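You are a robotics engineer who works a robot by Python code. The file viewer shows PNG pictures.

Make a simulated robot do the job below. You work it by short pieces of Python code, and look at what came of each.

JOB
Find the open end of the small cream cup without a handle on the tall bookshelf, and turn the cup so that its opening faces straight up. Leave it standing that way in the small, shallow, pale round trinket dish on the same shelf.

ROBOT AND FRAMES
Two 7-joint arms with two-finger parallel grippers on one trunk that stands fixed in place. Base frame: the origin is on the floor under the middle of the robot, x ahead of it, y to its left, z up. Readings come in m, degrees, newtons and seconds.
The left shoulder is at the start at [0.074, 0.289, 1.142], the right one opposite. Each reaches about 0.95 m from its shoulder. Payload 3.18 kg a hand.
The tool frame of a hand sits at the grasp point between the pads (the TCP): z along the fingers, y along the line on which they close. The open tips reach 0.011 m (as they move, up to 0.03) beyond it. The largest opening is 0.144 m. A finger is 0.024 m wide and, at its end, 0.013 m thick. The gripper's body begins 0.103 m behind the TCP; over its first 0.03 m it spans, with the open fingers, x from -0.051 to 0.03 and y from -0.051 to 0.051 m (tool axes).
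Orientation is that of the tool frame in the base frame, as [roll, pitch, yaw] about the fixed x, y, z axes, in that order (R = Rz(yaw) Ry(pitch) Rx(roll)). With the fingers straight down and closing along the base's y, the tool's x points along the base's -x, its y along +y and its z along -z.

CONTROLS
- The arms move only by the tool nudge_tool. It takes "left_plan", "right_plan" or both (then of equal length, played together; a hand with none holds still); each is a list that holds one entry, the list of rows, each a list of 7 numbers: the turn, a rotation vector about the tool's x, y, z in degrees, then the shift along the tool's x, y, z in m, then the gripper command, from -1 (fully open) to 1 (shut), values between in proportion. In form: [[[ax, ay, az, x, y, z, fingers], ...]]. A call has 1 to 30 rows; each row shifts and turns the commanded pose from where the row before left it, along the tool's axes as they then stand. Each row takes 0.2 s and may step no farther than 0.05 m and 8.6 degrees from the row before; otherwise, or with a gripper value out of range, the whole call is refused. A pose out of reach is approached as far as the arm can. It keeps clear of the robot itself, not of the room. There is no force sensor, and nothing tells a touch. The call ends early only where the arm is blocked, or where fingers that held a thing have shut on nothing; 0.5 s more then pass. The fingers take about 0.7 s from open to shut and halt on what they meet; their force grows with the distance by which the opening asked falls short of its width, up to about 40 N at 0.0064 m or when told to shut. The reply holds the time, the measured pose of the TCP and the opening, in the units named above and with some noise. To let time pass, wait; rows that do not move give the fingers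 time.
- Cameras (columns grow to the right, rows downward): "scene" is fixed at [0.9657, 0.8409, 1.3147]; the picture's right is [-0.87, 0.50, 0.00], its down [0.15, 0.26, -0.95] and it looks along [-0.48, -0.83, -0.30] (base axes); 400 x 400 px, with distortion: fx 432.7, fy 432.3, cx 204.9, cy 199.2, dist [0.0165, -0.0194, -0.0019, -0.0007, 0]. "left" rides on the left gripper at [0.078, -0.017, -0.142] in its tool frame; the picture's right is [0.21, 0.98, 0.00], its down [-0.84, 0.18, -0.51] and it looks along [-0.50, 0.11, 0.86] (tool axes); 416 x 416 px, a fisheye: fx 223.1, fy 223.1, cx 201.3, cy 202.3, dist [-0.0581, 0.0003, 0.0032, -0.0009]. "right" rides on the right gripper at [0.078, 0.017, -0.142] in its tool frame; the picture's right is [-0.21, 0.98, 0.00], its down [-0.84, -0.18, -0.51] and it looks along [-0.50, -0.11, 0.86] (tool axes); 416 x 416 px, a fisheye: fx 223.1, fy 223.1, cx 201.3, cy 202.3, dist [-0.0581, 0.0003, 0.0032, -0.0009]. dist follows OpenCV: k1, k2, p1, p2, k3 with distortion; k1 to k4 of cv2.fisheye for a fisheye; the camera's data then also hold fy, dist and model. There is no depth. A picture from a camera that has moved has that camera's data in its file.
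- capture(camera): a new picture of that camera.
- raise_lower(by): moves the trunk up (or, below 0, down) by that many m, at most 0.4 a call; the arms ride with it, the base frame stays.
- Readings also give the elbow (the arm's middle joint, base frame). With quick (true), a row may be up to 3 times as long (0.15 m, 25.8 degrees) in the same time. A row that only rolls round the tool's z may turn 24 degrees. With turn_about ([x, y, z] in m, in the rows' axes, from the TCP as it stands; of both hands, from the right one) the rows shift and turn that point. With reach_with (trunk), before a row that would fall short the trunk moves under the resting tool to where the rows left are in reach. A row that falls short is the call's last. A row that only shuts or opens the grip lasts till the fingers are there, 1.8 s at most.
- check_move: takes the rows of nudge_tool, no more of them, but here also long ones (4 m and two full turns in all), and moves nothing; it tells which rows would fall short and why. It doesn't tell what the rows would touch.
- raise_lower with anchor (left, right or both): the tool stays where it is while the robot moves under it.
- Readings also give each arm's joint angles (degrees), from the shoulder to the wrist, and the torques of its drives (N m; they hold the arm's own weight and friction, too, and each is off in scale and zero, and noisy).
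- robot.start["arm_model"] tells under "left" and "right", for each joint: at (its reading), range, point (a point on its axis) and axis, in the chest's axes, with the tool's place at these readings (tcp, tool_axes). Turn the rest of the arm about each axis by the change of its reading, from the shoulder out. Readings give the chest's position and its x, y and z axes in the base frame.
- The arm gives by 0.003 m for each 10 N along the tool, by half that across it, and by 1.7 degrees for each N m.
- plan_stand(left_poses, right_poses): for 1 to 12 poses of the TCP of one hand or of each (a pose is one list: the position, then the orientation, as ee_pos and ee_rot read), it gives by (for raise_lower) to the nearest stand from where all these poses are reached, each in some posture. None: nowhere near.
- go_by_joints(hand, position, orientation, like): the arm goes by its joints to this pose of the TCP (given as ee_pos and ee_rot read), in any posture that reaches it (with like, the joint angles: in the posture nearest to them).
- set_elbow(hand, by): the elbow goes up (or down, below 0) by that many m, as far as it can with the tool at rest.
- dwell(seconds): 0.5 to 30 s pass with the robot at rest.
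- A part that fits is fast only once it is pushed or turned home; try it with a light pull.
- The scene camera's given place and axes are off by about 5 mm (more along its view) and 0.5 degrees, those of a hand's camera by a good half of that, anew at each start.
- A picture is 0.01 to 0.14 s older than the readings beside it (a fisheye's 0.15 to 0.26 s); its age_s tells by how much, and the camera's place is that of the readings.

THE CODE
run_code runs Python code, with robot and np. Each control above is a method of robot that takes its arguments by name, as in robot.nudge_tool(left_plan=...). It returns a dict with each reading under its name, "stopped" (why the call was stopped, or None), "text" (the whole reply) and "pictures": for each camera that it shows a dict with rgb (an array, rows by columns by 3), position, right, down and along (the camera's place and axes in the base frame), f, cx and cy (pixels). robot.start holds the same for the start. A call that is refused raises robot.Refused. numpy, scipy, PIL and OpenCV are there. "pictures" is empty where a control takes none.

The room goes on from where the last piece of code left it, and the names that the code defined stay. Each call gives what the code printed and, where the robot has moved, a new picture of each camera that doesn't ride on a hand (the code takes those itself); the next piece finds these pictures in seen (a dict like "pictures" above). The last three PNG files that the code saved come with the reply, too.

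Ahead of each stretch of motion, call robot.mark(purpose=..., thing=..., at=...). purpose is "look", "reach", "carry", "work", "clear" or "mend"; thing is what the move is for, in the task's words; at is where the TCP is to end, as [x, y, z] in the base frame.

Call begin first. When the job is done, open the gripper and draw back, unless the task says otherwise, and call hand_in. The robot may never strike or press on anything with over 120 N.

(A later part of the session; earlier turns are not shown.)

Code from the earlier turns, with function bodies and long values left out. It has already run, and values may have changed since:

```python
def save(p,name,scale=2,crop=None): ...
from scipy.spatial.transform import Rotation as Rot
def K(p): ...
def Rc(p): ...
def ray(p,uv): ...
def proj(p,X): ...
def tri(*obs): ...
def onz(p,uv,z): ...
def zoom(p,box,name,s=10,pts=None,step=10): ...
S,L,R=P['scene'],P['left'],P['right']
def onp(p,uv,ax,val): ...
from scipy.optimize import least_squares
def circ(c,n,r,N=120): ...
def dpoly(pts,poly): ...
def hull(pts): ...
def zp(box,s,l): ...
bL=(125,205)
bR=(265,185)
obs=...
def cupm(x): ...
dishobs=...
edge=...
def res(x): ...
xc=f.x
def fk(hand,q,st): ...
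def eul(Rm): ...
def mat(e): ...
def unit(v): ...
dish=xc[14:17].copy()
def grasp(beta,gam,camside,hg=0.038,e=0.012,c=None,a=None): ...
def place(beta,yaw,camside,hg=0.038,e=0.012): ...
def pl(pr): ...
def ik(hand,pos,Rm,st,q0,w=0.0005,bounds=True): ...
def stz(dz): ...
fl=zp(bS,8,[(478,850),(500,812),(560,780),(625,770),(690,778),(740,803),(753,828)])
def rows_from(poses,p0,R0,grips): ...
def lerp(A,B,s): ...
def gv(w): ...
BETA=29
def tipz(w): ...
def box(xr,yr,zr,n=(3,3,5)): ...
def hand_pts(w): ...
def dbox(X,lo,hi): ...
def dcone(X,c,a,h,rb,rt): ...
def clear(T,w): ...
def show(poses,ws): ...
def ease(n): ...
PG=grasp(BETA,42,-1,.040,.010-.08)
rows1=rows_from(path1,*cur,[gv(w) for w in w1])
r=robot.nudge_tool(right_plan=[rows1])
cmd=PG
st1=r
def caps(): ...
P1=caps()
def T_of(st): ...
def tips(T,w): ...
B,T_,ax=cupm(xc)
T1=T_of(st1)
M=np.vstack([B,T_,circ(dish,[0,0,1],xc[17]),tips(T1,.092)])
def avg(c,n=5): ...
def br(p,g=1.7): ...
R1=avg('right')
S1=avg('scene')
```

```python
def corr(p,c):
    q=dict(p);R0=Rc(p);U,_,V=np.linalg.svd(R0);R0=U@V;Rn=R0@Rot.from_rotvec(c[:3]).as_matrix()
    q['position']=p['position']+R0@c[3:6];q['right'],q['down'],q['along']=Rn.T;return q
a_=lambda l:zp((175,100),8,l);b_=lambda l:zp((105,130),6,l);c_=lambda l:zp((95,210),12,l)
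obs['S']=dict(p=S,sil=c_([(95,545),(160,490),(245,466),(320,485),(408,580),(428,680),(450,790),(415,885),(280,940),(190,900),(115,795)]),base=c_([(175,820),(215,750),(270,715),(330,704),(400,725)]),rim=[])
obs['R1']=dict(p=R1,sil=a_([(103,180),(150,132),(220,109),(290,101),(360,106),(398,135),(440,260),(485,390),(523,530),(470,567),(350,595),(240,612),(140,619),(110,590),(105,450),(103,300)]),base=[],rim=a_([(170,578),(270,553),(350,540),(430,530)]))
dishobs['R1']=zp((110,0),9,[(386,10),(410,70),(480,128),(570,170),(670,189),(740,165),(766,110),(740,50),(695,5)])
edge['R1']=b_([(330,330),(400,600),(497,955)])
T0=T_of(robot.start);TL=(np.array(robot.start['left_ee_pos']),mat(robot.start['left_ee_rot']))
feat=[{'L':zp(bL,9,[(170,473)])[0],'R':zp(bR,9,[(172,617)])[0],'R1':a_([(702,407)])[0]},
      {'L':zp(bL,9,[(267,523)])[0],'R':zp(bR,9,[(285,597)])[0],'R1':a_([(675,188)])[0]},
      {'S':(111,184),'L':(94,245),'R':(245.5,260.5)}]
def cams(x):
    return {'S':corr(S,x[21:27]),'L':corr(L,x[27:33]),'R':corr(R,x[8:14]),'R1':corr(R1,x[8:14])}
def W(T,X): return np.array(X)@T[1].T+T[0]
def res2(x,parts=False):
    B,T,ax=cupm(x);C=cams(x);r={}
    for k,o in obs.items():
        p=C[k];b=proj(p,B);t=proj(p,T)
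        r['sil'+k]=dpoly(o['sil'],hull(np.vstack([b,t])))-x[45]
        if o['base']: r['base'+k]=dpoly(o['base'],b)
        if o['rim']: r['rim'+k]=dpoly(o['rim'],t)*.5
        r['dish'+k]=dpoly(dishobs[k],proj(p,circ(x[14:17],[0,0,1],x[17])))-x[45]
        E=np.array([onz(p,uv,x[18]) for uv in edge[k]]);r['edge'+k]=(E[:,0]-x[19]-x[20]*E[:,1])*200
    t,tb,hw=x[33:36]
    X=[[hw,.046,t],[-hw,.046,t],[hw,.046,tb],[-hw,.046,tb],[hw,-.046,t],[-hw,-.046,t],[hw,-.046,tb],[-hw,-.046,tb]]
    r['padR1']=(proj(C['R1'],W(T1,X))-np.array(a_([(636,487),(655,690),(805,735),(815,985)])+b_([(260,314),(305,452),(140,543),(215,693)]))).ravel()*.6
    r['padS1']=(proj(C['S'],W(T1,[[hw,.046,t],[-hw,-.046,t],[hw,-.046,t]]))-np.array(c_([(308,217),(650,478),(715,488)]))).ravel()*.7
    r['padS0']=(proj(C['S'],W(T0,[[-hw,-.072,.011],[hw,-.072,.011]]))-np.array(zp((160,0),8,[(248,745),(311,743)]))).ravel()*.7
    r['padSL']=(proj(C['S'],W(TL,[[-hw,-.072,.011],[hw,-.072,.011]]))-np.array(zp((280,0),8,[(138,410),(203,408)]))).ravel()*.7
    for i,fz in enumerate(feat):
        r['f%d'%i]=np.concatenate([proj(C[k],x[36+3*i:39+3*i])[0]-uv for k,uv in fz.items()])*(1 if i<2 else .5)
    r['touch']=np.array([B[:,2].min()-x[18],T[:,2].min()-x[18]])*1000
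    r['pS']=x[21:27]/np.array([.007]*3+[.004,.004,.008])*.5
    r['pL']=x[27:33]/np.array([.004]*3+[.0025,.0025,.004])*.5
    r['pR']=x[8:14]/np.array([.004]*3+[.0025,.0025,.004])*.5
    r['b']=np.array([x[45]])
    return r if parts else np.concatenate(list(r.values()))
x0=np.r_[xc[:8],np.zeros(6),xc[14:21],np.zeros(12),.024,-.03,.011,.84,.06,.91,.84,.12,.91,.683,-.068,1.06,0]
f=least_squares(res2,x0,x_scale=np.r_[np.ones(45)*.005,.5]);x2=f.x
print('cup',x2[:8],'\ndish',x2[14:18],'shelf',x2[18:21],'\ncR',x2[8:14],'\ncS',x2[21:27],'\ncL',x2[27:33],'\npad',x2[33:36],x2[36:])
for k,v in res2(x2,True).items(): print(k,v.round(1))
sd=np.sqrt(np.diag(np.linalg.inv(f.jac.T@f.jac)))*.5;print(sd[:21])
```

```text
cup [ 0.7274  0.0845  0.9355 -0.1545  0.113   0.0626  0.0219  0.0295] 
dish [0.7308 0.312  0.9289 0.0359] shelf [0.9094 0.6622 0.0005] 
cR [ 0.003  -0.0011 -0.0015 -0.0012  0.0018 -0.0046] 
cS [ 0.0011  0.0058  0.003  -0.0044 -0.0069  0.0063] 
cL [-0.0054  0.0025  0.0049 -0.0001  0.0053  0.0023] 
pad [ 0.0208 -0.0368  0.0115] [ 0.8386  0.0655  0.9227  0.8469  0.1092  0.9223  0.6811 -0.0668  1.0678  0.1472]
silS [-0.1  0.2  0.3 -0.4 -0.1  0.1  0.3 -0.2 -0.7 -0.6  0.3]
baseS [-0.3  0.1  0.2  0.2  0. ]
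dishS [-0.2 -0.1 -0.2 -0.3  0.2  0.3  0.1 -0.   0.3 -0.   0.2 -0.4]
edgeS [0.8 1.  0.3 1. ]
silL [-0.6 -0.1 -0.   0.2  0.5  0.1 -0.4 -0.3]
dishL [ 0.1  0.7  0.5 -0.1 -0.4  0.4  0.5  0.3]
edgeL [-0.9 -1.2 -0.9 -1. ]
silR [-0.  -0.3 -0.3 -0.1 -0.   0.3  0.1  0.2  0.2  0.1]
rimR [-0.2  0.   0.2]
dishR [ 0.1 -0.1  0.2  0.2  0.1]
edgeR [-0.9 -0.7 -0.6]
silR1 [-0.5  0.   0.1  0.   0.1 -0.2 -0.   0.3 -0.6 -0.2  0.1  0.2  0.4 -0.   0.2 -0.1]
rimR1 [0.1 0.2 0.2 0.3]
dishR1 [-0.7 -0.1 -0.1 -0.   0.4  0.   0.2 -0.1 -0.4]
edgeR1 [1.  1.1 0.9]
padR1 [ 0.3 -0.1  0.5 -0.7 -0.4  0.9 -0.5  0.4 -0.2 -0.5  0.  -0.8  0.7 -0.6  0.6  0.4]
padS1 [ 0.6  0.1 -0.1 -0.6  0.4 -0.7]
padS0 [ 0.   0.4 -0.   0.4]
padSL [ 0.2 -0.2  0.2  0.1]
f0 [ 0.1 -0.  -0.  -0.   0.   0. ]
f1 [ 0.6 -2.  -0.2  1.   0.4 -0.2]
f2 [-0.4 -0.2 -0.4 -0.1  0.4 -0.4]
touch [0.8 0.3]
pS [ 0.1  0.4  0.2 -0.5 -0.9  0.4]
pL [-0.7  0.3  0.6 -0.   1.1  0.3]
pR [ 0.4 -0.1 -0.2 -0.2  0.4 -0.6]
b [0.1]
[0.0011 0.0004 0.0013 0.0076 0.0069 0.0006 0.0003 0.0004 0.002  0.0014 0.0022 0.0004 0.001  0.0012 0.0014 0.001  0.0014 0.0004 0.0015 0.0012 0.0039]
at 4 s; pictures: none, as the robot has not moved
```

```python
def res3(x,parts=False):
    r=res2(x,True);C=cams(x)
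    for k in ['L','R']:
        E=np.array([onz(C[k],uv,x[18]-x[46]) for uv in edge[k]]);r['edge'+k]=(E[:,0]-x[19]-x[20]*E[:,1])*200
    E=np.array([onz(C['R1'],uv,x[18]-x[46]) for uv in b_([(250,150),(302,372),(392,720),(465,955)])]);r['lowR1']=(E[:,0]-x[19]-x[20]*E[:,1])*400
    r['th']=np.array([(x[46]-.018)*300])
    r['f1']=r['f1']*.4
    return r if parts else np.concatenate(list(r.values()))
f=least_squares(res3,np.r_[x2,.018],x_scale=np.r_[np.ones(45)*.005,.5,.005]);x3=f.x
print('cup',x3[:8],'\ndish',x3[14:18],'shelf',x3[18:21],'\ncR',x3[8:14],'\ncS',x3[21:27],'\ncL',x3[27:33],'\npad',x3[33:36],x3[36:])
for k,v in res3(x3,True).items(): print(k,v.round(1))
C=cams(x3);Sc=C['S']
cor=onz(Sc,(247,376.5),x3[18]);print('corner',cor)
print('upper',onp(Sc,(256,109),1,cor[1]),onp(Sc,(256,124.5),1,cor[1]))
f2=least_squares(lambda x:dpoly(fl,proj(Sc,circ(np.array([x3[14],x3[15],x[0]]),[0,0,1],x[1]))),[.91,.027],x_scale=.01);print('floor',f2.x,f2.fun)
Wr=T1[0]-.251*T1[1][:,2]
o=fk('right',st1['right_joint angles'],st1);print(o[0],o[2],o[3])
L1=avg('left');Lc=corr(L1,x3[27:33])
zoom(br(Lc,1.4),(0,160,170,290),'a.png',6,pts=proj(Lc,np.vstack([circ(Wr,Wr-Lc['position'],.05),o[2][3:]])))
zoom(br(corr(S1,x3[21:27]),1.4),(130,80,250,210),'b.png',8,pts=proj(Sc,np.vstack([circ(Wr,Wr-Sc['position'],.05),o[2][3:]])))
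zoom(br(C['R1'],2.2),(316,30,416,380),'c.png',3,pts=proj(C['R1'],np.array([[x,y,1.25] for x in (.662,.75,.85,.95,1.05) for y in np.arange(-.7,.45,.05)])),step=50)
```

```text
cup [ 0.7271  0.0847  0.936  -0.1572  0.114   0.0618  0.0214  0.0288] 
dish [0.731  0.3117 0.9283 0.0355] shelf [0.911  0.6677 0.0001] 
cR [ 0.0034  0.0005 -0.0019 -0.0014  0.0014 -0.0032] 
cS [ 0.0039  0.0067  0.0041 -0.0053 -0.004   0.0075] 
cL [-0.0059  0.0017  0.0025  0.0005  0.0033 -0.0012] 
pad [ 0.0213 -0.0357  0.0114] [ 0.836   0.0657  0.9245  0.8441  0.1089  0.9243  0.6804 -0.067   1.0677  0.3742  0.0177]
silS [-0.   0.2  0.3 -0.5 -0.2  0.   0.2 -0.  -0.4 -0.3  0.6]
baseS [-0.1  0.   0.1  0.1 -0.1]
dishS [-0.1 -0.  -0.2 -0.3  0.2  0.3  0.1 -0.1  0.2 -0.1  0.2 -0.4]
edgeS [ 0.2  0.4 -0.4  0. ]
silL [-0.5  0.  -0.1 -0.   0.2 -0.1 -0.5 -0.1]
dishL [-0.2  0.7  0.6  0.2 -0.2  0.3  0.3 -0. ]
edgeL [-0.  -0.2  0.1  0.1]
silR [ 0.3  0.  -0.  -0.  -0.1  0.1 -0.2 -0.1  0.   0. ]
rimR [-0.1 -0.   0.1]
dishR [ 0.3  0.1  0.2  0.1 -0.2]
edgeR [0.  0.2 0.3]
silR1 [-0.4  0.   0.1 -0.   0.1 -0.1  0.1  0.5 -0.4 -0.3 -0.   0.2  0.4  0.1  0.3  0. ]
rimR1 [0.  0.1 0.1 0.2]
dishR1 [-0.9 -0.2 -0.2 -0.1  0.4  0.2  0.3 -0.1 -0.5]
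edgeR1 [-0.1 -0.  -0.2]
padR1 [ 0.4 -0.1  0.6 -0.6 -0.3  0.8 -0.5  0.4 -0.4 -0.4 -0.2 -0.7  0.6 -0.6  0.5  0.3]
padS1 [ 0.4  0.2 -0.2 -0.4  0.3 -0.5]
padS0 [-0.1  0.5 -0.2  0.4]
padSL [ 0.1 -0.4  0.1 -0.1]
f0 [ 0.3 -0.1  0.1  0.1  0.   0.1]
f1 [ 0.2 -0.8 -0.1  0.4  0.1 -0.1]
f2 [-0.3 -0.2 -0.2 -0.1  0.2 -0.3]
touch [ 0.2 -0.1]
pS [ 0.3  0.5  0.3 -0.7 -0.5  0.5]
pL [-0.7  0.2  0.3  0.1  0.7 -0.2]
pR [ 0.4  0.1 -0.2 -0.3  0.3 -0.4]
b [0.4]
lowR1 [-0.   0.  -0.2 -0. ]
th [-0.1]
corner [0.6687 0.436  0.911 ]
upper [0.6683 0.436  1.2693] [0.6676 0.436  1.2521]
floor [0.9141 0.0268] [-0.7459 -0.3318 -0.2242 -0.1164  0.1744  0.7551  0.4392]
[0.6605 0.0459 0.994 ] [[ 0.0737 -0.2155  1.1414]
 [ 0.0737 -0.2885  1.1414]
 [ 0.1775 -0.3198  1.154 ]
 [ 0.4289 -0.3632  1.1827]
 [ 0.4732 -0.2604  1.1815]
 [ 0.502  -0.0339  1.1716]
 [ 0.5368 -0.0164  1.1326]] [[ 0.     -1.     -0.0001]
 [ 0.1207  0.0001 -0.9926]
 [ 0.9508 -0.2874  0.1156]
 [-0.1036  0.0567  0.993 ]
 [ 0.1259  0.9911 -0.0434]
 [-0.3457  0.5141 -0.7849]
 [ 0.6315  0.3179 -0.7071]]
at 4 s; pictures: a.png, b.png, c.png
```

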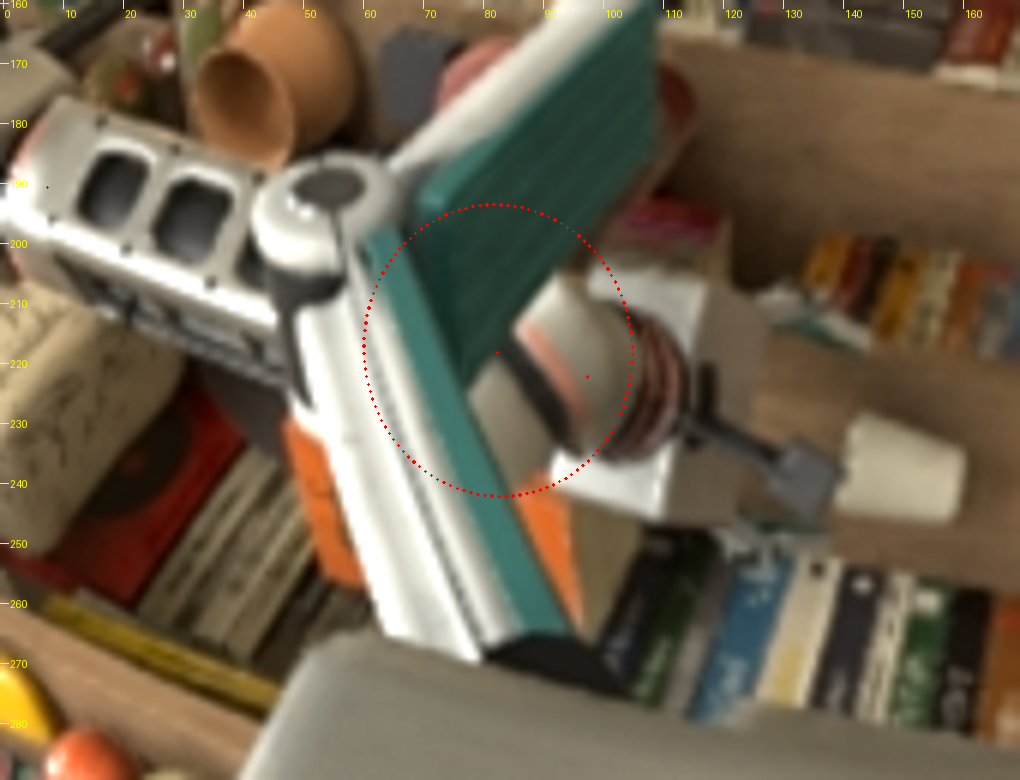

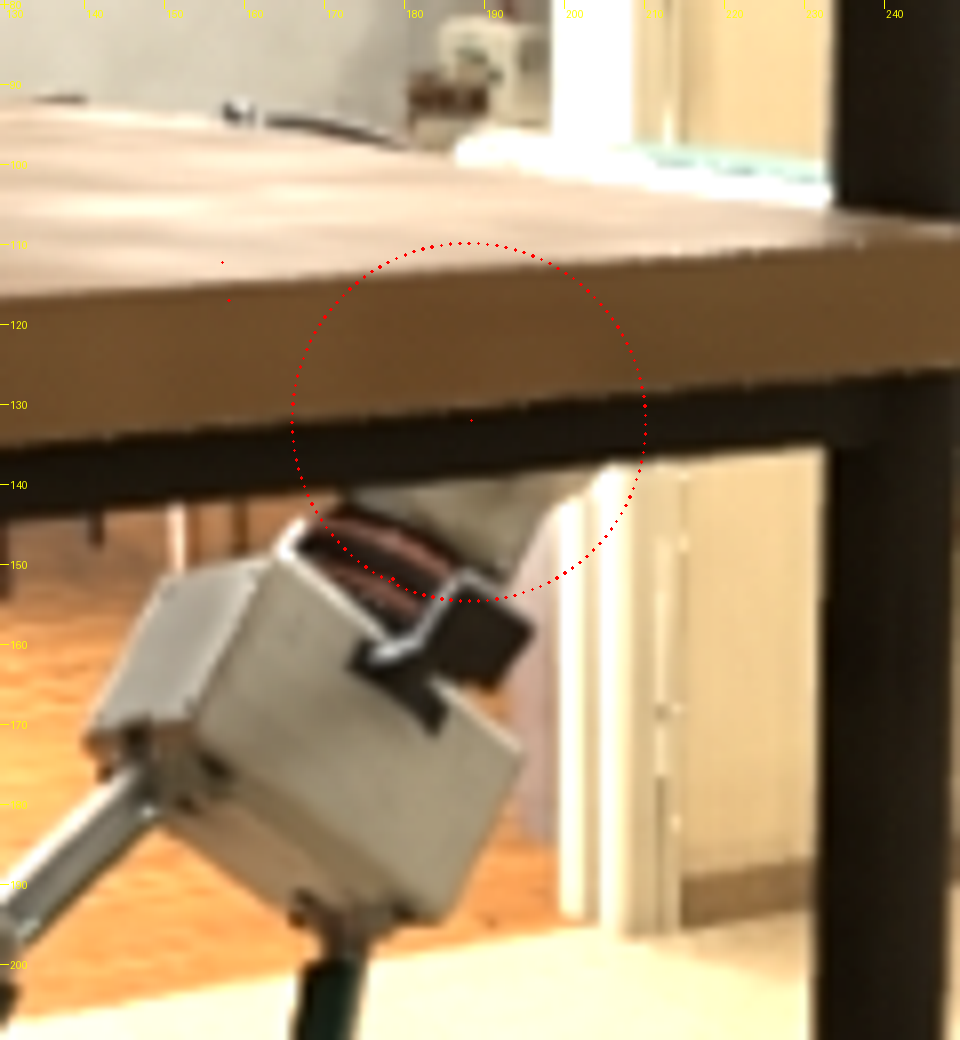

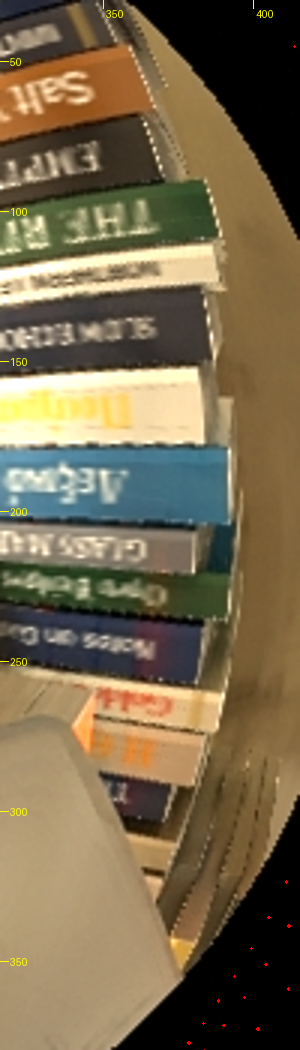

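```python
xc=x3.copy();xc[5:8]=[.0622,.0217,.0292]
cupc=xc[:3].copy();cupa=cupm(xc)[2];H=xc[5];dish=xc[14:17].copy();zs=xc[18]
def clear(T,w):
    F,O=hand_pts(w);X=np.vstack([F,O])@T[1].T+T[0];W_=T[0]-.251*T[1][:,2]
    return dict(shelf=dbox(X,[.665,-1,zs-.02],[1.1,.436,zs]),stack=dbox(X,[.675,-.27,.89],[.85,-.064,1.07]),books=dbox(X,[.83,-1,.89],[1.1,.37,1.15]),
      cup=dcone(X,cupc,cupa,H,xc[6],xc[7]),dish=dcone(X,dish-[0,0,.009],np.array([0,0,1.]),.018,.031,.0365),post=dbox(X,[.645,.39,0],[.67,.43,2]),upperW=dbox(W_[None],[.665,-1,1.25],[1.1,.43,1.27]))
HG=.039;E=.011;GAM=14
ss=ease(10)
G=grasp(BETA,GAM,-1,HG,E)
PG2=grasp(BETA,42,-1,HG,E-.075)
dp=cmd[0]-PG2[0];dR=Rot.from_matrix(cmd[1]@PG2[1].T).as_rotvec();print(dp,np.degrees(dR))
path2=[]
for s in ss:
    T=grasp(BETA,42+(GAM-42)*s,-1,HG,E-.075*(1-s))
    path2.append((T[0]+dp*(1-s),Rot.from_rotvec(dR*(1-s)).as_matrix()@T[1]))
w2=[.092-.016*s**2 for s in ss]
show(path2,w2);show([G,G],[.066,.055])
print(pl(G))
```

```text
[-0.0046 -0.0032 -0.0074] [-0.4087  0.0595  1.4602]
[0.665 0.046 0.994] 0.092 {'shelf': 36, 'stack': 41, 'books': 103, 'cup': 38, 'dish': 225, 'post': 292, 'upperW': 174}
[0.672 0.048 0.992] 0.092 {'shelf': 32, 'stack': 36, 'books': 96, 'cup': 33, 'dish': 221, 'post': 289, 'upperW': 160}
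[0.681 0.051 0.988] 0.091 {'shelf': 27, 'stack': 33, 'books': 86, 'cup': 26, 'dish': 215, 'post': 285, 'upperW': 140}
[0.69  0.054 0.984] 0.09 {'shelf': 22, 'stack': 34, 'books': 77, 'cup': 20, 'dish': 209, 'post': 282, 'upperW': 122}
[0.698 0.057 0.979] 0.088 {'shelf': 17, 'stack': 32, 'books': 69, 'cup': 15, 'dish': 204, 'post': 278, 'upperW': 105}
[0.705 0.061 0.973] 0.086 {'shelf': 13, 'stack': 32, 'books': 63, 'cup': 13, 'dish': 198, 'post': 274, 'upperW': 91}
[0.711 0.064 0.967] 0.083 {'shelf': 10, 'stack': 32, 'books': 58, 'cup': 12, 'dish': 193, 'post': 272, 'upperW': 80}
[0.717 0.067 0.96 ] 0.08 {'shelf': 6, 'stack': 32, 'books': 55, 'cup': 11, 'dish': 188, 'post': 269, 'upperW': 74}
[0.72  0.07  0.955] 0.077 {'shelf': 3, 'stack': 31, 'books': 53, 'cup': 10, 'dish': 185, 'post': 268, 'upperW': 72}
[0.721 0.071 0.953] 0.076 {'shelf': 1, 'stack': 31, 'books': 52, 'cup': 10, 'dish': 184, 'post': 267, 'upperW': 72}
[0.721 0.071 0.953] 0.066 {'shelf': 1, 'stack': 31, 'books': 57, 'cup': 5, 'dish': 183, 'post': 267, 'upperW': 72}
[0.721 0.071 0.953] 0.055 {'shelf': 2, 'stack': 31, 'books': 62, 'cup': -1, 'dish': 183, 'post': 267, 'upperW': 72}
[0.721013715442793, 0.0706909307976336, 0.9530652506936114, 165.02016420269254, -21.585278116514505, 88.23878734922756]
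at 4 s; pictures: none, as the robot has not moved
```

```python
E=.009;GAM=13;SAG=np.array([.0005,0,.0017])
G=grasp(BETA,GAM,-1,HG,E)
PG2=grasp(BETA,42,-1,HG,E-.075)
dp=cmd[0]-PG2[0];dR=Rot.from_matrix(cmd[1]@PG2[1].T).as_rotvec()
path2=[]
for s in ss:
    T=grasp(BETA,42+(GAM-42)*s,-1,HG,E-.075*(1-s))
    path2.append((T[0]+dp*(1-s)+SAG*s,Rot.from_rotvec(dR*(1-s)).as_matrix()@T[1]))
show([G],[.076])
rows2=rows_from(path2,*cmd,[gv(w) for w in w2])
ck=robot.check_move(right_plan=[rows2])['text'];print(ck)
assert 'every row' in ck
robot.mark(purpose='reach',thing='small cream cup',at=[float(v) for v in G[0]])
st2=robot.nudge_tool(right_plan=[rows2]);print(st2['text'],st2['stopped']);cmd=path2[-1]
print(pl(G))
def views():
    return corr(avg('scene'),x3[21:27]),corr(avg('left'),x3[27:33]),corr(avg('right'),x3[8:14])
S2,L2,R2=views();T2=T_of(st2)
B,T_,ax=cupm(xc);M=np.vstack([B,T_,circ(dish,[0,0,1],xc[17]),tips(T2,st2['right_gripper_width'])])
zoom(br(R2),(90,60,330,300),'a.png',4,pts=proj(R2,M))
zoom(br(S2,1.3),(60,130,200,310),'b.png',6,pts=proj(S2,M))
zoom(br(L2,1.4),(30,180,200,310),'c.png',6)
```

```text
[0.721 0.07  0.955] 0.076 {'shelf': 4, 'stack': 31, 'books': 53, 'cup': 10, 'dish': 184, 'post': 268, 'upperW': 69}
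every row is in reach
time: 6.5
left_ee_pos: [0.2986, 0.1684, 1.3561]
left_ee_rot: [-179.9, 0.0, -180.0]
left_gripper_width: 0.1439
left_joint angles: [159.7, 30.9, -88.5, 92.2, -96.9, 156.7, -169.9]
left_joint torques: [10.96, -1.2, 4.75, -5.5, 0.1, 0.06, 0.02]
left_elbow: [0.2223, 0.4473, 1.4359]
right_ee_pos: [0.7211, 0.0704, 0.9549]
right_ee_rot: [166.2, -21.4, 87.7]
right_gripper_width: 0.0768
right_joint angles: [98.8, 2.2, -86.5, 56.9, -114.0, 81.6, -53.6]
right_joint torques: [26.73, 0.3, 8.21, 1.21, -0.03, -0.48, 0.14]
right_elbow: [0.4378, -0.2706, 1.1577]
right joints allow a turn about the tool's z of: [240.0, -120.0]
trunk travel left (down, up): [-0.224, 0.146]
chest position: [0.0537, 0.0003, 1.1437]
chest axes: [[0.9935, 0.0, -0.1142], [0.0, 1.0, -0.0001], [0.1142, 0.0001, 0.9935]] None
[0.7207696255414234, 0.06995791628951553, 0.9549326004016404, 166.08110047033398, -21.70624958568889, 87.73369972185893]
at 7 s; pictures: scene, a.png, b.png, c.png
```

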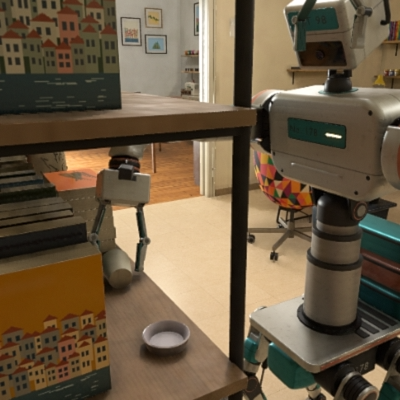

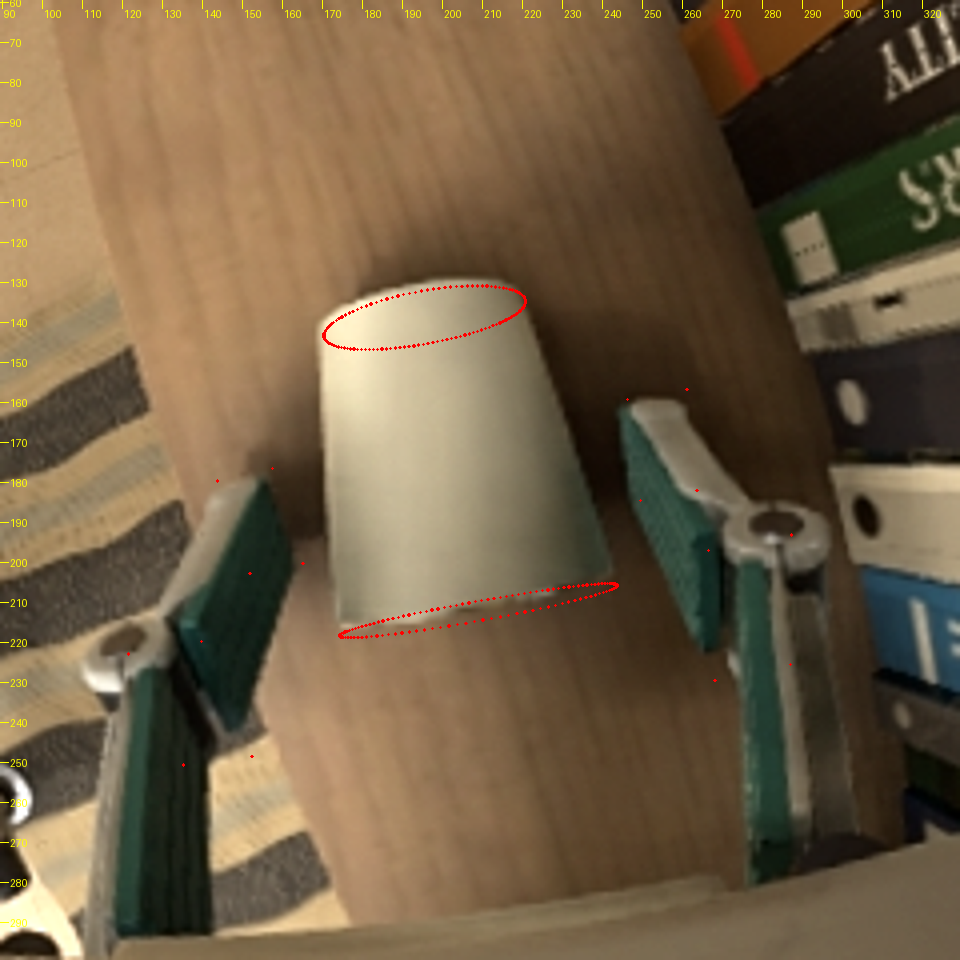

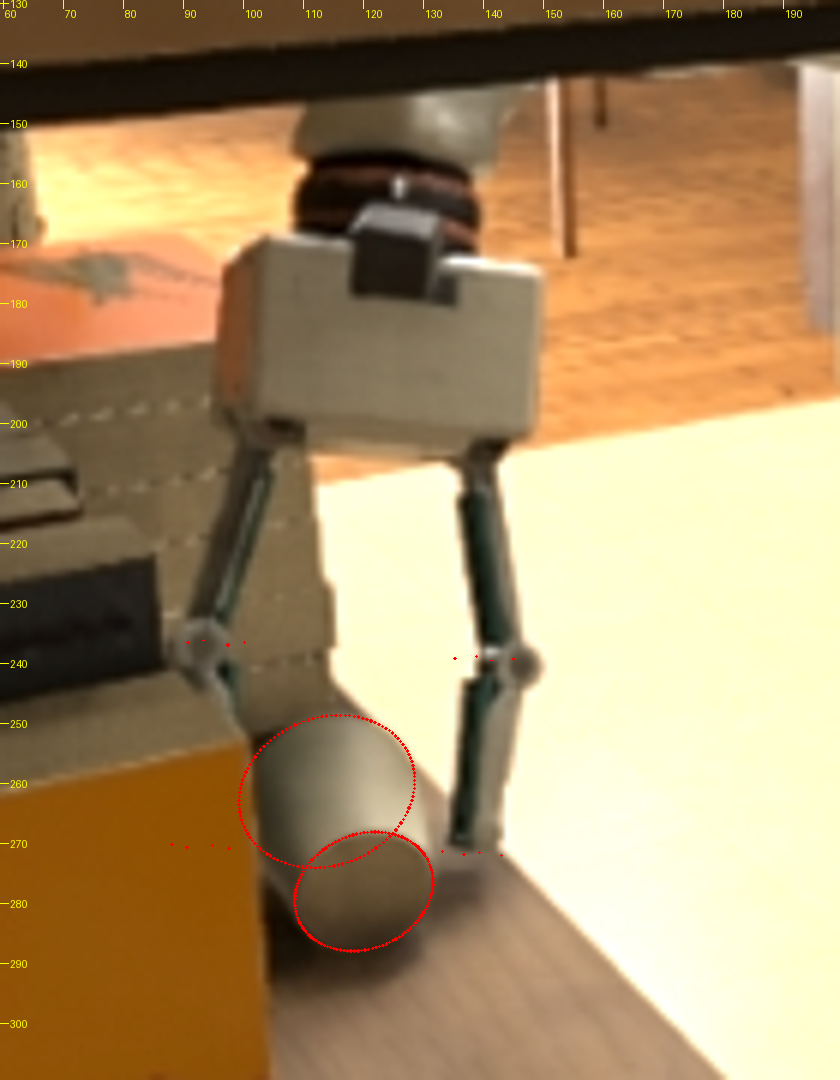

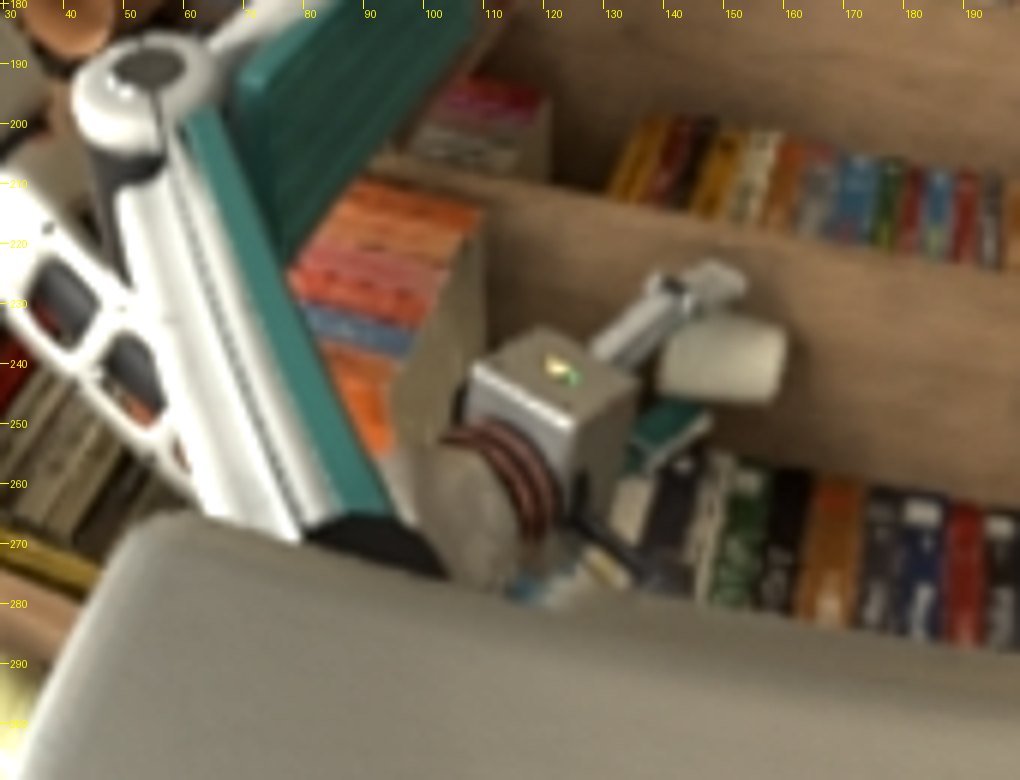

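```python
GW=gv(.049)
robot.mark(purpose='reach',thing='small cream cup',at=[float(v) for v in G[0]])
st3=robot.nudge_tool(right_plan=[[[0,0,0,0,0,0,GW]]]);print(st3['text'],st3['stopped'])
S3,L3,R3=views();T3=T_of(st3)
M=np.vstack([B,T_,tips(T3,st3['right_gripper_width'])])
zoom(br(R3),(140,110,280,250),'a.png',7,pts=proj(R3,M))
zoom(br(S3,1.3),(80,220,160,300),'b.png',10,pts=proj(S3,M))
```

```text
time: 7.8
left_ee_pos: [0.2988, 0.1683, 1.356]
left_ee_rot: [-179.9, 0.0, -180.0]
left_gripper_width: 0.1439
left_joint angles: [159.7, 30.9, -88.4, 92.2, -96.8, 156.7, -169.9]
left_joint torques: [11.57, -1.57, 4.46, -5.74, 0.01, 0.2, -0.06]
left_elbow: [0.2231, 0.4471, 1.4364]
right_ee_pos: [0.7208, 0.0701, 0.955]
right_ee_rot: [166.2, -21.4, 87.7]
right_gripper_width: 0.0562
right_joint angles: [98.8, 2.3, -86.5, 57.1, -114.0, 81.6, -53.5]
right_joint torques: [26.36, -0.07, 8.37, 1.07, 0.14, -0.42, 0.06]
right_elbow: [0.4379, -0.2706, 1.1603]
right joints allow a turn about the tool's z of: [240.0, -120.0]
trunk travel left (down, up): [-0.224, 0.146]
chest position: [0.0538, 0.0002, 1.1437]
chest axes: [[0.9934, 0.0, -0.1143], [0.0, 1.0, 0.0], [0.1143, 0.0, 0.9934]] None
at 8 s; pictures: scene, a.png, b.png
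```

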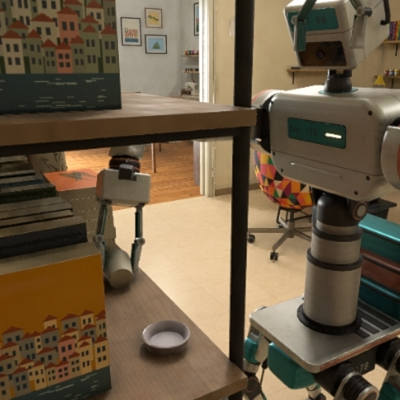

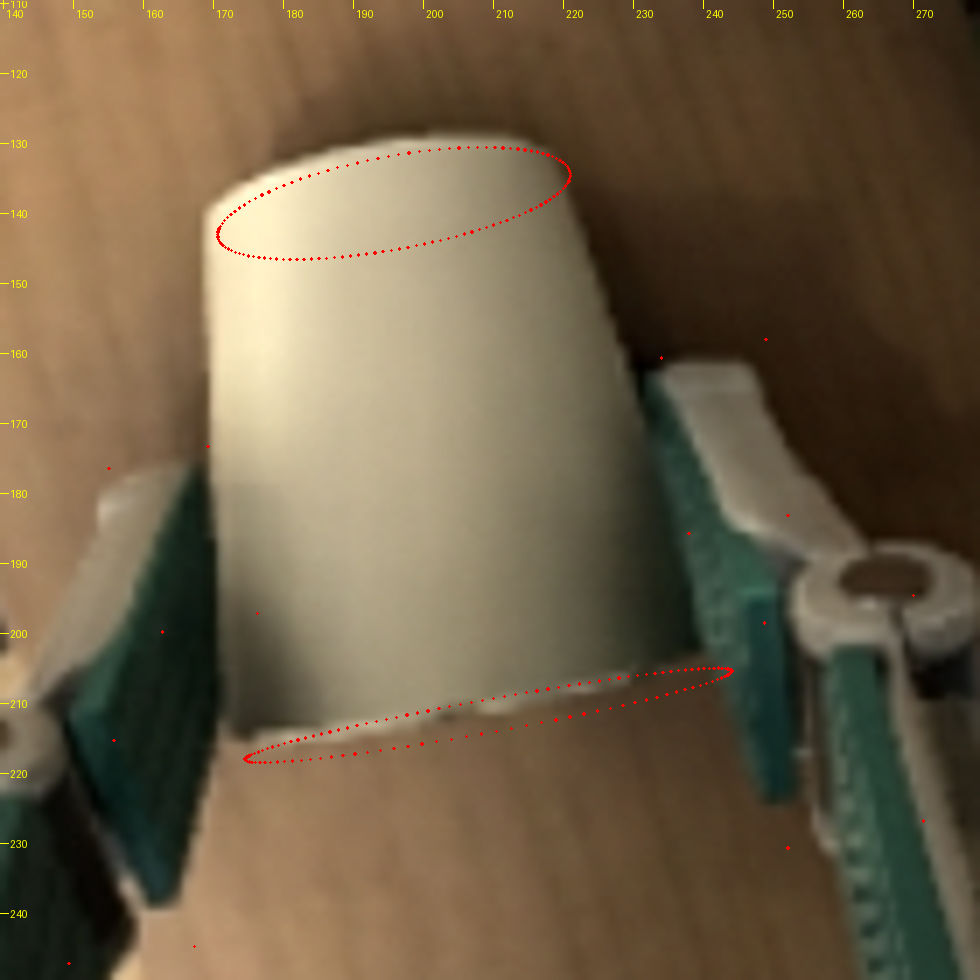

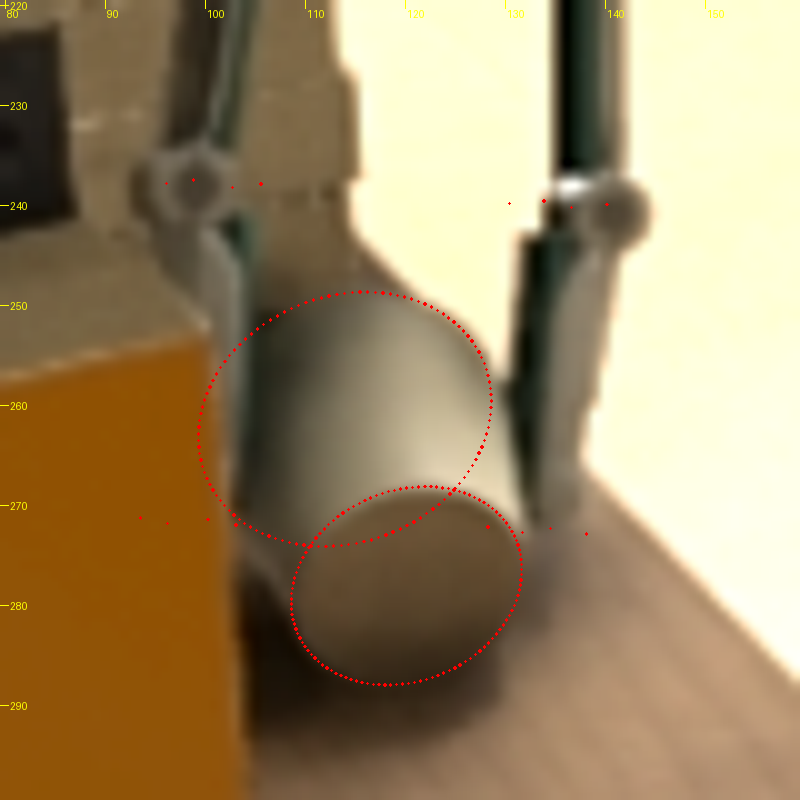

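```python
cup_t=T3[1].T@(cupc-cupa*.0016-T3[0]);ax_t=T3[1].T@cupa;print(cup_t,ax_t)
zf=.914
def place2(yaw,dz,cup_t,ax_t,xy=None):
    xy=dish[:2] if xy is None else xy
    h=unit(np.array([0,0,1.])-ax_t*ax_t[2]);A=np.array([ax_t,h,np.cross(ax_t,h)]).T
    hw=np.array([np.cos(np.radians(yaw)),np.sin(np.radians(yaw)),0]);Bm=np.array([[0,0,1.],hw,np.cross([0,0,1.],hw)]).T
    Rm=Bm@A.T;return np.array([*xy,zf+H/2+dz])-Rm@cup_t,Rm
def cup_pts(T,ct=None,at=None):
    ct=cup_t if ct is None else ct;at=ax_t if at is None else at
    return W(T,np.vstack([circ(ct-at*H/2,at,xc[6]),circ(ct+at*H/2,at,xc[7])]))
YAW=47
HV=place2(YAW,.032,cup_t,ax_t);HVc=(HV[0]+SAG,HV[1])
n=20;ss=ease(n);path3=[]
for s in ss:
    T=lerp(cmd,HVc,s);Rr=lerp(cmd,HVc,1-(1-s)**1.25)[1]
    p=T[0].copy();p[2]=cmd[0][2]+(HVc[0][2]-cmd[0][2])*(1-(1-s)**5)+.012*np.sin(np.pi*s);p[0]-=.02*np.sin(np.pi*s**.7)
    p[1]=cmd[0][1]+(HVc[0][1]-cmd[0][1])*s**1.3
    path3.append((p,Rr))
for T in path3:
    T=(T[0]-SAG,T[1]);X=cup_pts(T);c=clear(T,.056);c.pop('cup')
    print(T[0].round(3),{k:int(v*1000) for k,v in c.items()},'cup>shelf',int((X[:,2].min()-zs)*1000),'cup-dish',int(1000*dcone(X,dish-[0,0,.009],np.array([0,0,1.]),.018,.031,.0365)))
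rows3=rows_from(path3,*cmd,[GW]*n);A=np.array(rows3);print(np.linalg.norm(A[:,:3],axis=1).max(),np.linalg.norm(A[:,3:6],axis=1).max())
PP=place2(YAW,0,cup_t,ax_t)
print(robot.check_move(right_plan=[rows_from(path3+[PP,(PP[0]-.13*PP[1][:,2],PP[1])],*cmd,[GW]*(n+2))])['text'])
```

```text
[0.0083 0.     0.0246] [-0.8772 -0.0016 -0.4801]
[0.717 0.071 0.959] {'shelf': 7, 'stack': 36, 'books': 65, 'dish': 183, 'post': 265, 'upperW': 66} cup>shelf 3 cup-dish 156
[0.713 0.075 0.967] {'shelf': 13, 'stack': 45, 'books': 68, 'dish': 181, 'post': 259, 'upperW': 64} cup>shelf 10 cup-dish 154
[0.708 0.083 0.977] {'shelf': 21, 'stack': 58, 'books': 71, 'dish': 172, 'post': 244, 'upperW': 69} cup>shelf 18 cup-dish 146
[0.705 0.092 0.986] {'shelf': 27, 'stack': 68, 'books': 74, 'dish': 161, 'post': 231, 'upperW': 78} cup>shelf 24 cup-dish 138
[0.703 0.102 0.992] {'shelf': 34, 'stack': 76, 'books': 78, 'dish': 150, 'post': 221, 'upperW': 90} cup>shelf 28 cup-dish 129
[0.701 0.113 0.997] {'shelf': 38, 'stack': 81, 'books': 81, 'dish': 140, 'post': 215, 'upperW': 102} cup>shelf 32 cup-dish 119
[0.7   0.125 1.001] {'shelf': 40, 'stack': 88, 'books': 85, 'dish': 129, 'post': 214, 'upperW': 113} cup>shelf 34 cup-dish 110
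[0.7   0.137 1.004] {'shelf': 43, 'stack': 96, 'books': 89, 'dish': 119, 'post': 213, 'upperW': 123} cup>shelf 36 cup-dish 99
[0.7   0.15  1.006] {'shelf': 45, 'stack': 106, 'books': 93, 'dish': 108, 'post': 197, 'upperW': 133} cup>shelf 36 cup-dish 89
[0.701 0.163 1.007] {'shelf': 47, 'stack': 116, 'books': 97, 'dish': 99, 'post': 182, 'upperW': 141} cup>shelf 37 cup-dish 78
[0.702 0.177 1.007] {'shelf': 49, 'stack': 128, 'books': 98, 'dish': 89, 'post': 167, 'upperW': 147} cup>shelf 37 cup-dish 67
[0.704 0.191 1.007] {'shelf': 51, 'stack': 139, 'books': 91, 'dish': 81, 'post': 152, 'upperW': 152} cup>shelf 37 cup-dish 55
[0.706 0.205 1.006] {'shelf': 53, 'stack': 151, 'books': 85, 'dish': 72, 'post': 138, 'upperW': 156} cup>shelf 37 cup-dish 44
[0.708 0.22  1.005] {'shelf': 55, 'stack': 161, 'books': 79, 'dish': 64, 'post': 124, 'upperW': 159} cup>shelf 37 cup-dish 34
[0.71  0.235 1.004] {'shelf': 57, 'stack': 170, 'books': 74, 'dish': 58, 'post': 110, 'upperW': 161} cup>shelf 37 cup-dish 26
[0.712 0.251 1.002] {'shelf': 58, 'stack': 178, 'books': 69, 'dish': 53, 'post': 97, 'upperW': 163} cup>shelf 36 cup-dish 21
[0.714 0.266 1.   ] {'shelf': 59, 'stack': 177, 'books': 65, 'dish': 47, 'post': 83, 'upperW': 163} cup>shelf 36 cup-dish 19
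[0.717 0.282 0.998] {'shelf': 60, 'stack': 179, 'books': 62, 'dish': 44, 'post': 69, 'upperW': 164} cup>shelf 35 cup-dish 18
[0.718 0.293 0.997] {'shelf': 60, 'stack': 182, 'books': 60, 'dish': 43, 'post': 60, 'upperW': 164} cup>shelf 35 cup-dish 18
[0.719 0.299 0.996] {'shelf': 60, 'stack': 184, 'books': 59, 'dish': 43, 'post': 57, 'upperW': 164} cup>shelf 34 cup-dish 17
9.88767631809562 0.01640406624255534
every row is in reach
at 8 s; pictures: scene
```

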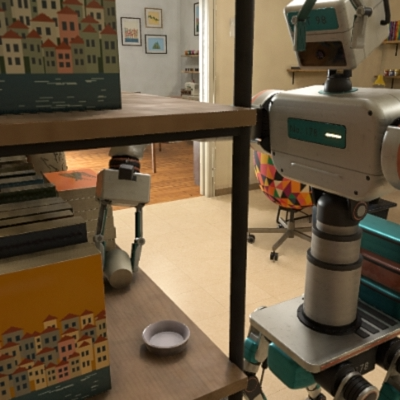

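```python
n=25;ss=ease(n);path3=[]
for s in ss:
    T=lerp(cmd,HVc,s);Rr=lerp(cmd,HVc,1-(1-s)**1.25)[1]
    p=T[0].copy();p[2]=cmd[0][2]+(HVc[0][2]-cmd[0][2])*(1-(1-s)**5)+.012*np.sin(np.pi*s);p[0]-=.02*np.sin(np.pi*s**.7)
    p[1]=cmd[0][1]+(HVc[0][1]-cmd[0][1])*s**1.3
    path3.append((p,Rr)) if s<.999999 else path3.append(HVc)
rows3=rows_from(path3,*cmd,[GW]*n);A=np.array(rows3);print(np.linalg.norm(A[:,:3],axis=1).max())
robot.mark(purpose='carry',thing='small cream cup',at=[float(v) for v in HV[0]])
st4=robot.nudge_tool(right_plan=[rows3]);print(st4['text'],st4['stopped']);cmd=path3[-1]
print(pl(HV))
S4,L4,R4=views();T4=T_of(st4)
DM=np.vstack([circ(dish,[0,0,1],xc[17]),circ(np.array([*dish[:2],zf]),[0,0,1],.0268)])
M=np.vstack([cup_pts(T4),DM,tips(T4,st4['right_gripper_width'])])
zoom(br(R4,1.4),(110,40,290,240),'a.png',5,pts=proj(R4,M))
zoom(br(S4,1.2),(120,250,220,365),'b.png',9,pts=proj(S4,M))
zoom(br(L4,1.4),(150,215,260,295),'c.png',9,pts=proj(L4,M))
```

```text
code19:4: RuntimeWarning: invalid value encountered in scalar power
  T=lerp(cmd,HVc,s);Rr=lerp(cmd,HVc,1-(1-s)**1.25)[1]
7.776225224624139
time: 14.1
left_ee_pos: [0.2989, 0.1683, 1.356]
left_ee_rot: [-179.9, 0.0, -180.0]
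left_gripper_width: 0.1439
left_joint angles: [159.4, 30.9, -88.3, 92.4, -96.8, 156.5, -169.6]
left_joint torques: [11.11, -1.36, 4.48, -5.35, 0.04, 0.13, -0.02]
left_elbow: [0.2231, 0.4471, 1.4364]
right_ee_pos: [0.7188, 0.3006, 0.9955]
right_ee_rot: [-179.8, 61.3, -133.1]
right_gripper_width: 0.0562
right_joint angles: [95.1, -15.4, -92.9, 53.2, -136.1, 38.6, -147.2]
right_joint torques: [23.92, -1.09, 8.69, 0.92, -0.53, -1.0, 0.14]
right_elbow: [0.4165, -0.1599, 1.1345]
right joints allow a turn about the tool's z of: [50.0, 0.0]
trunk travel left (down, up): [-0.224, 0.146]
chest position: [0.0533, 0.0001, 1.1439]
chest axes: [[0.9937, 0.0, -0.1125], [0.0, 1.0, 0.0], [0.1125, 0.0, 0.9937]] None
[0.7190252534856609, 0.29887387080708755, 0.9961597121391356, -179.81465225153715, 61.30477178225759, -132.78870214305792]
at 14 s; pictures: scene, a.png, b.png, c.png
```

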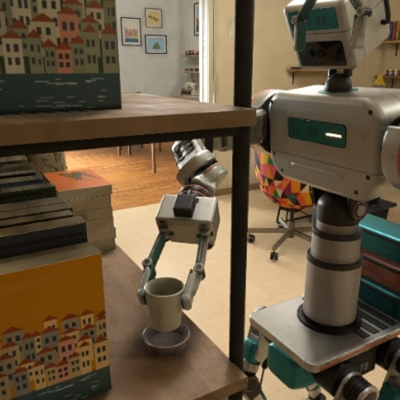

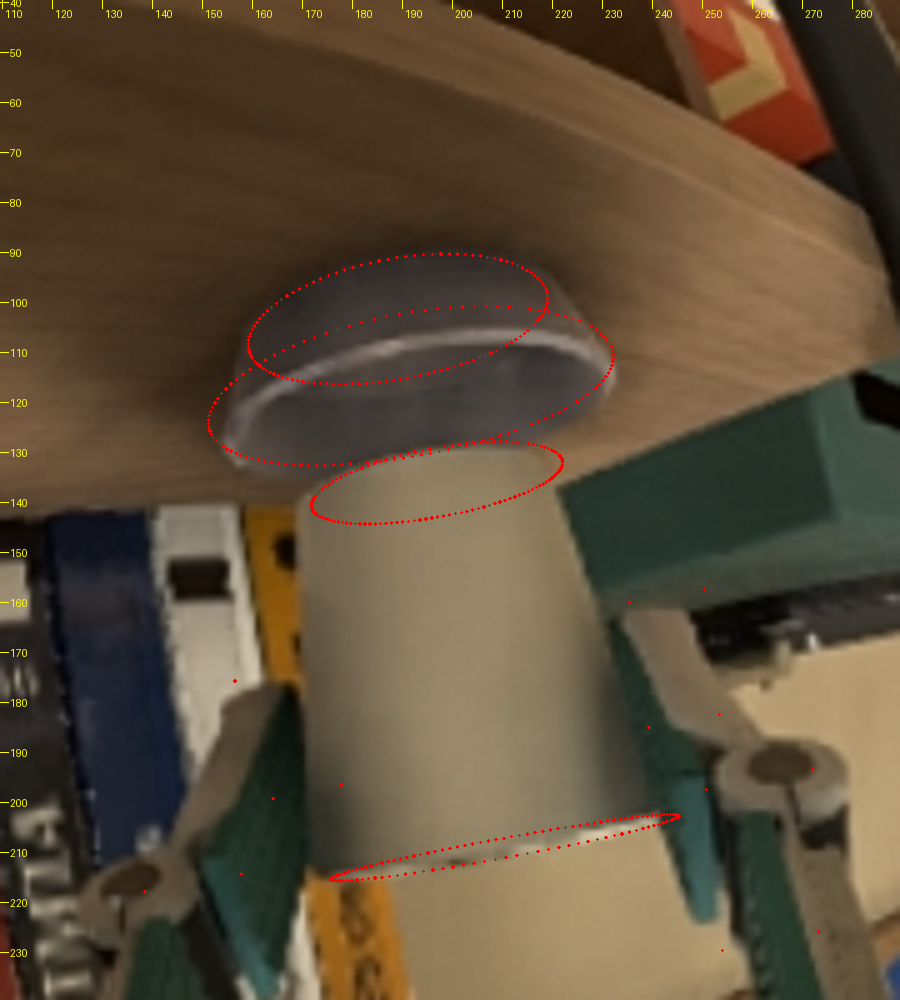

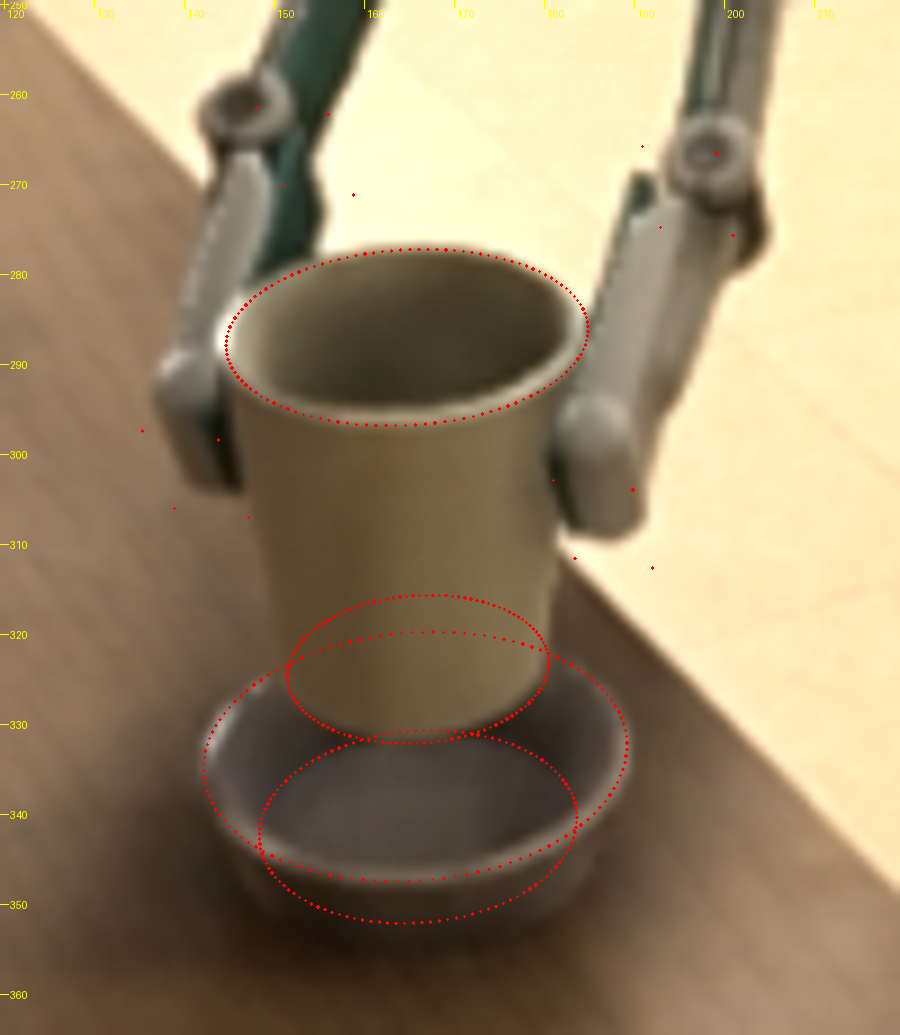

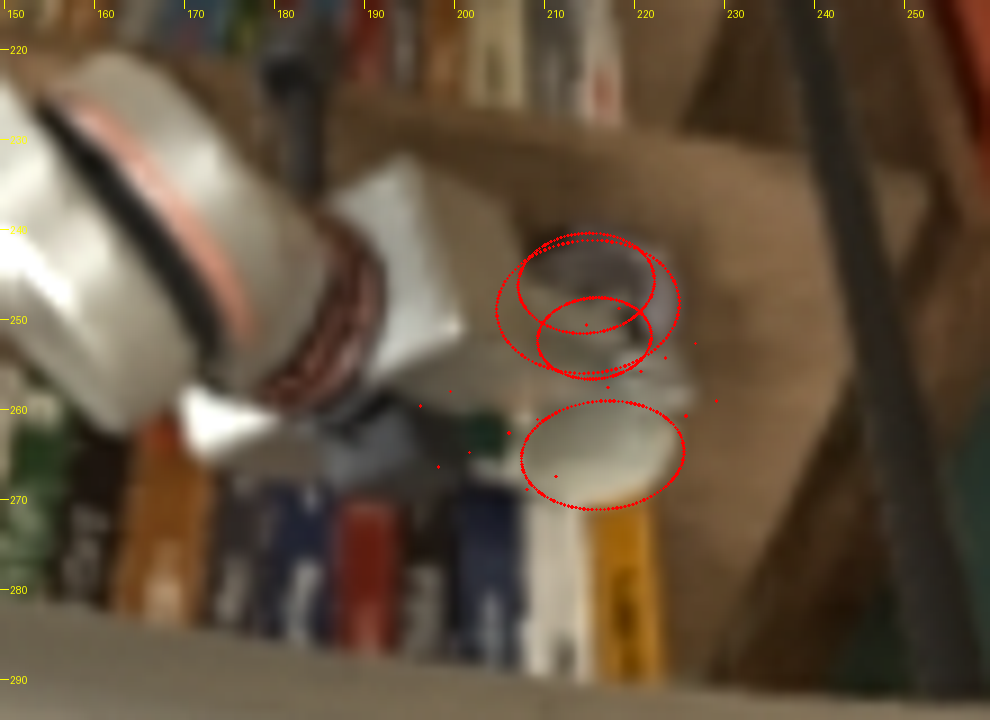

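```python
zoom(br(R4,2.0),(140,75,250,225),'a.png',7)
zoom(br(S4,1.7),(130,268,200,362),'b.png',11)
```

```text
at 14 s; pictures: a.png, b.png
```

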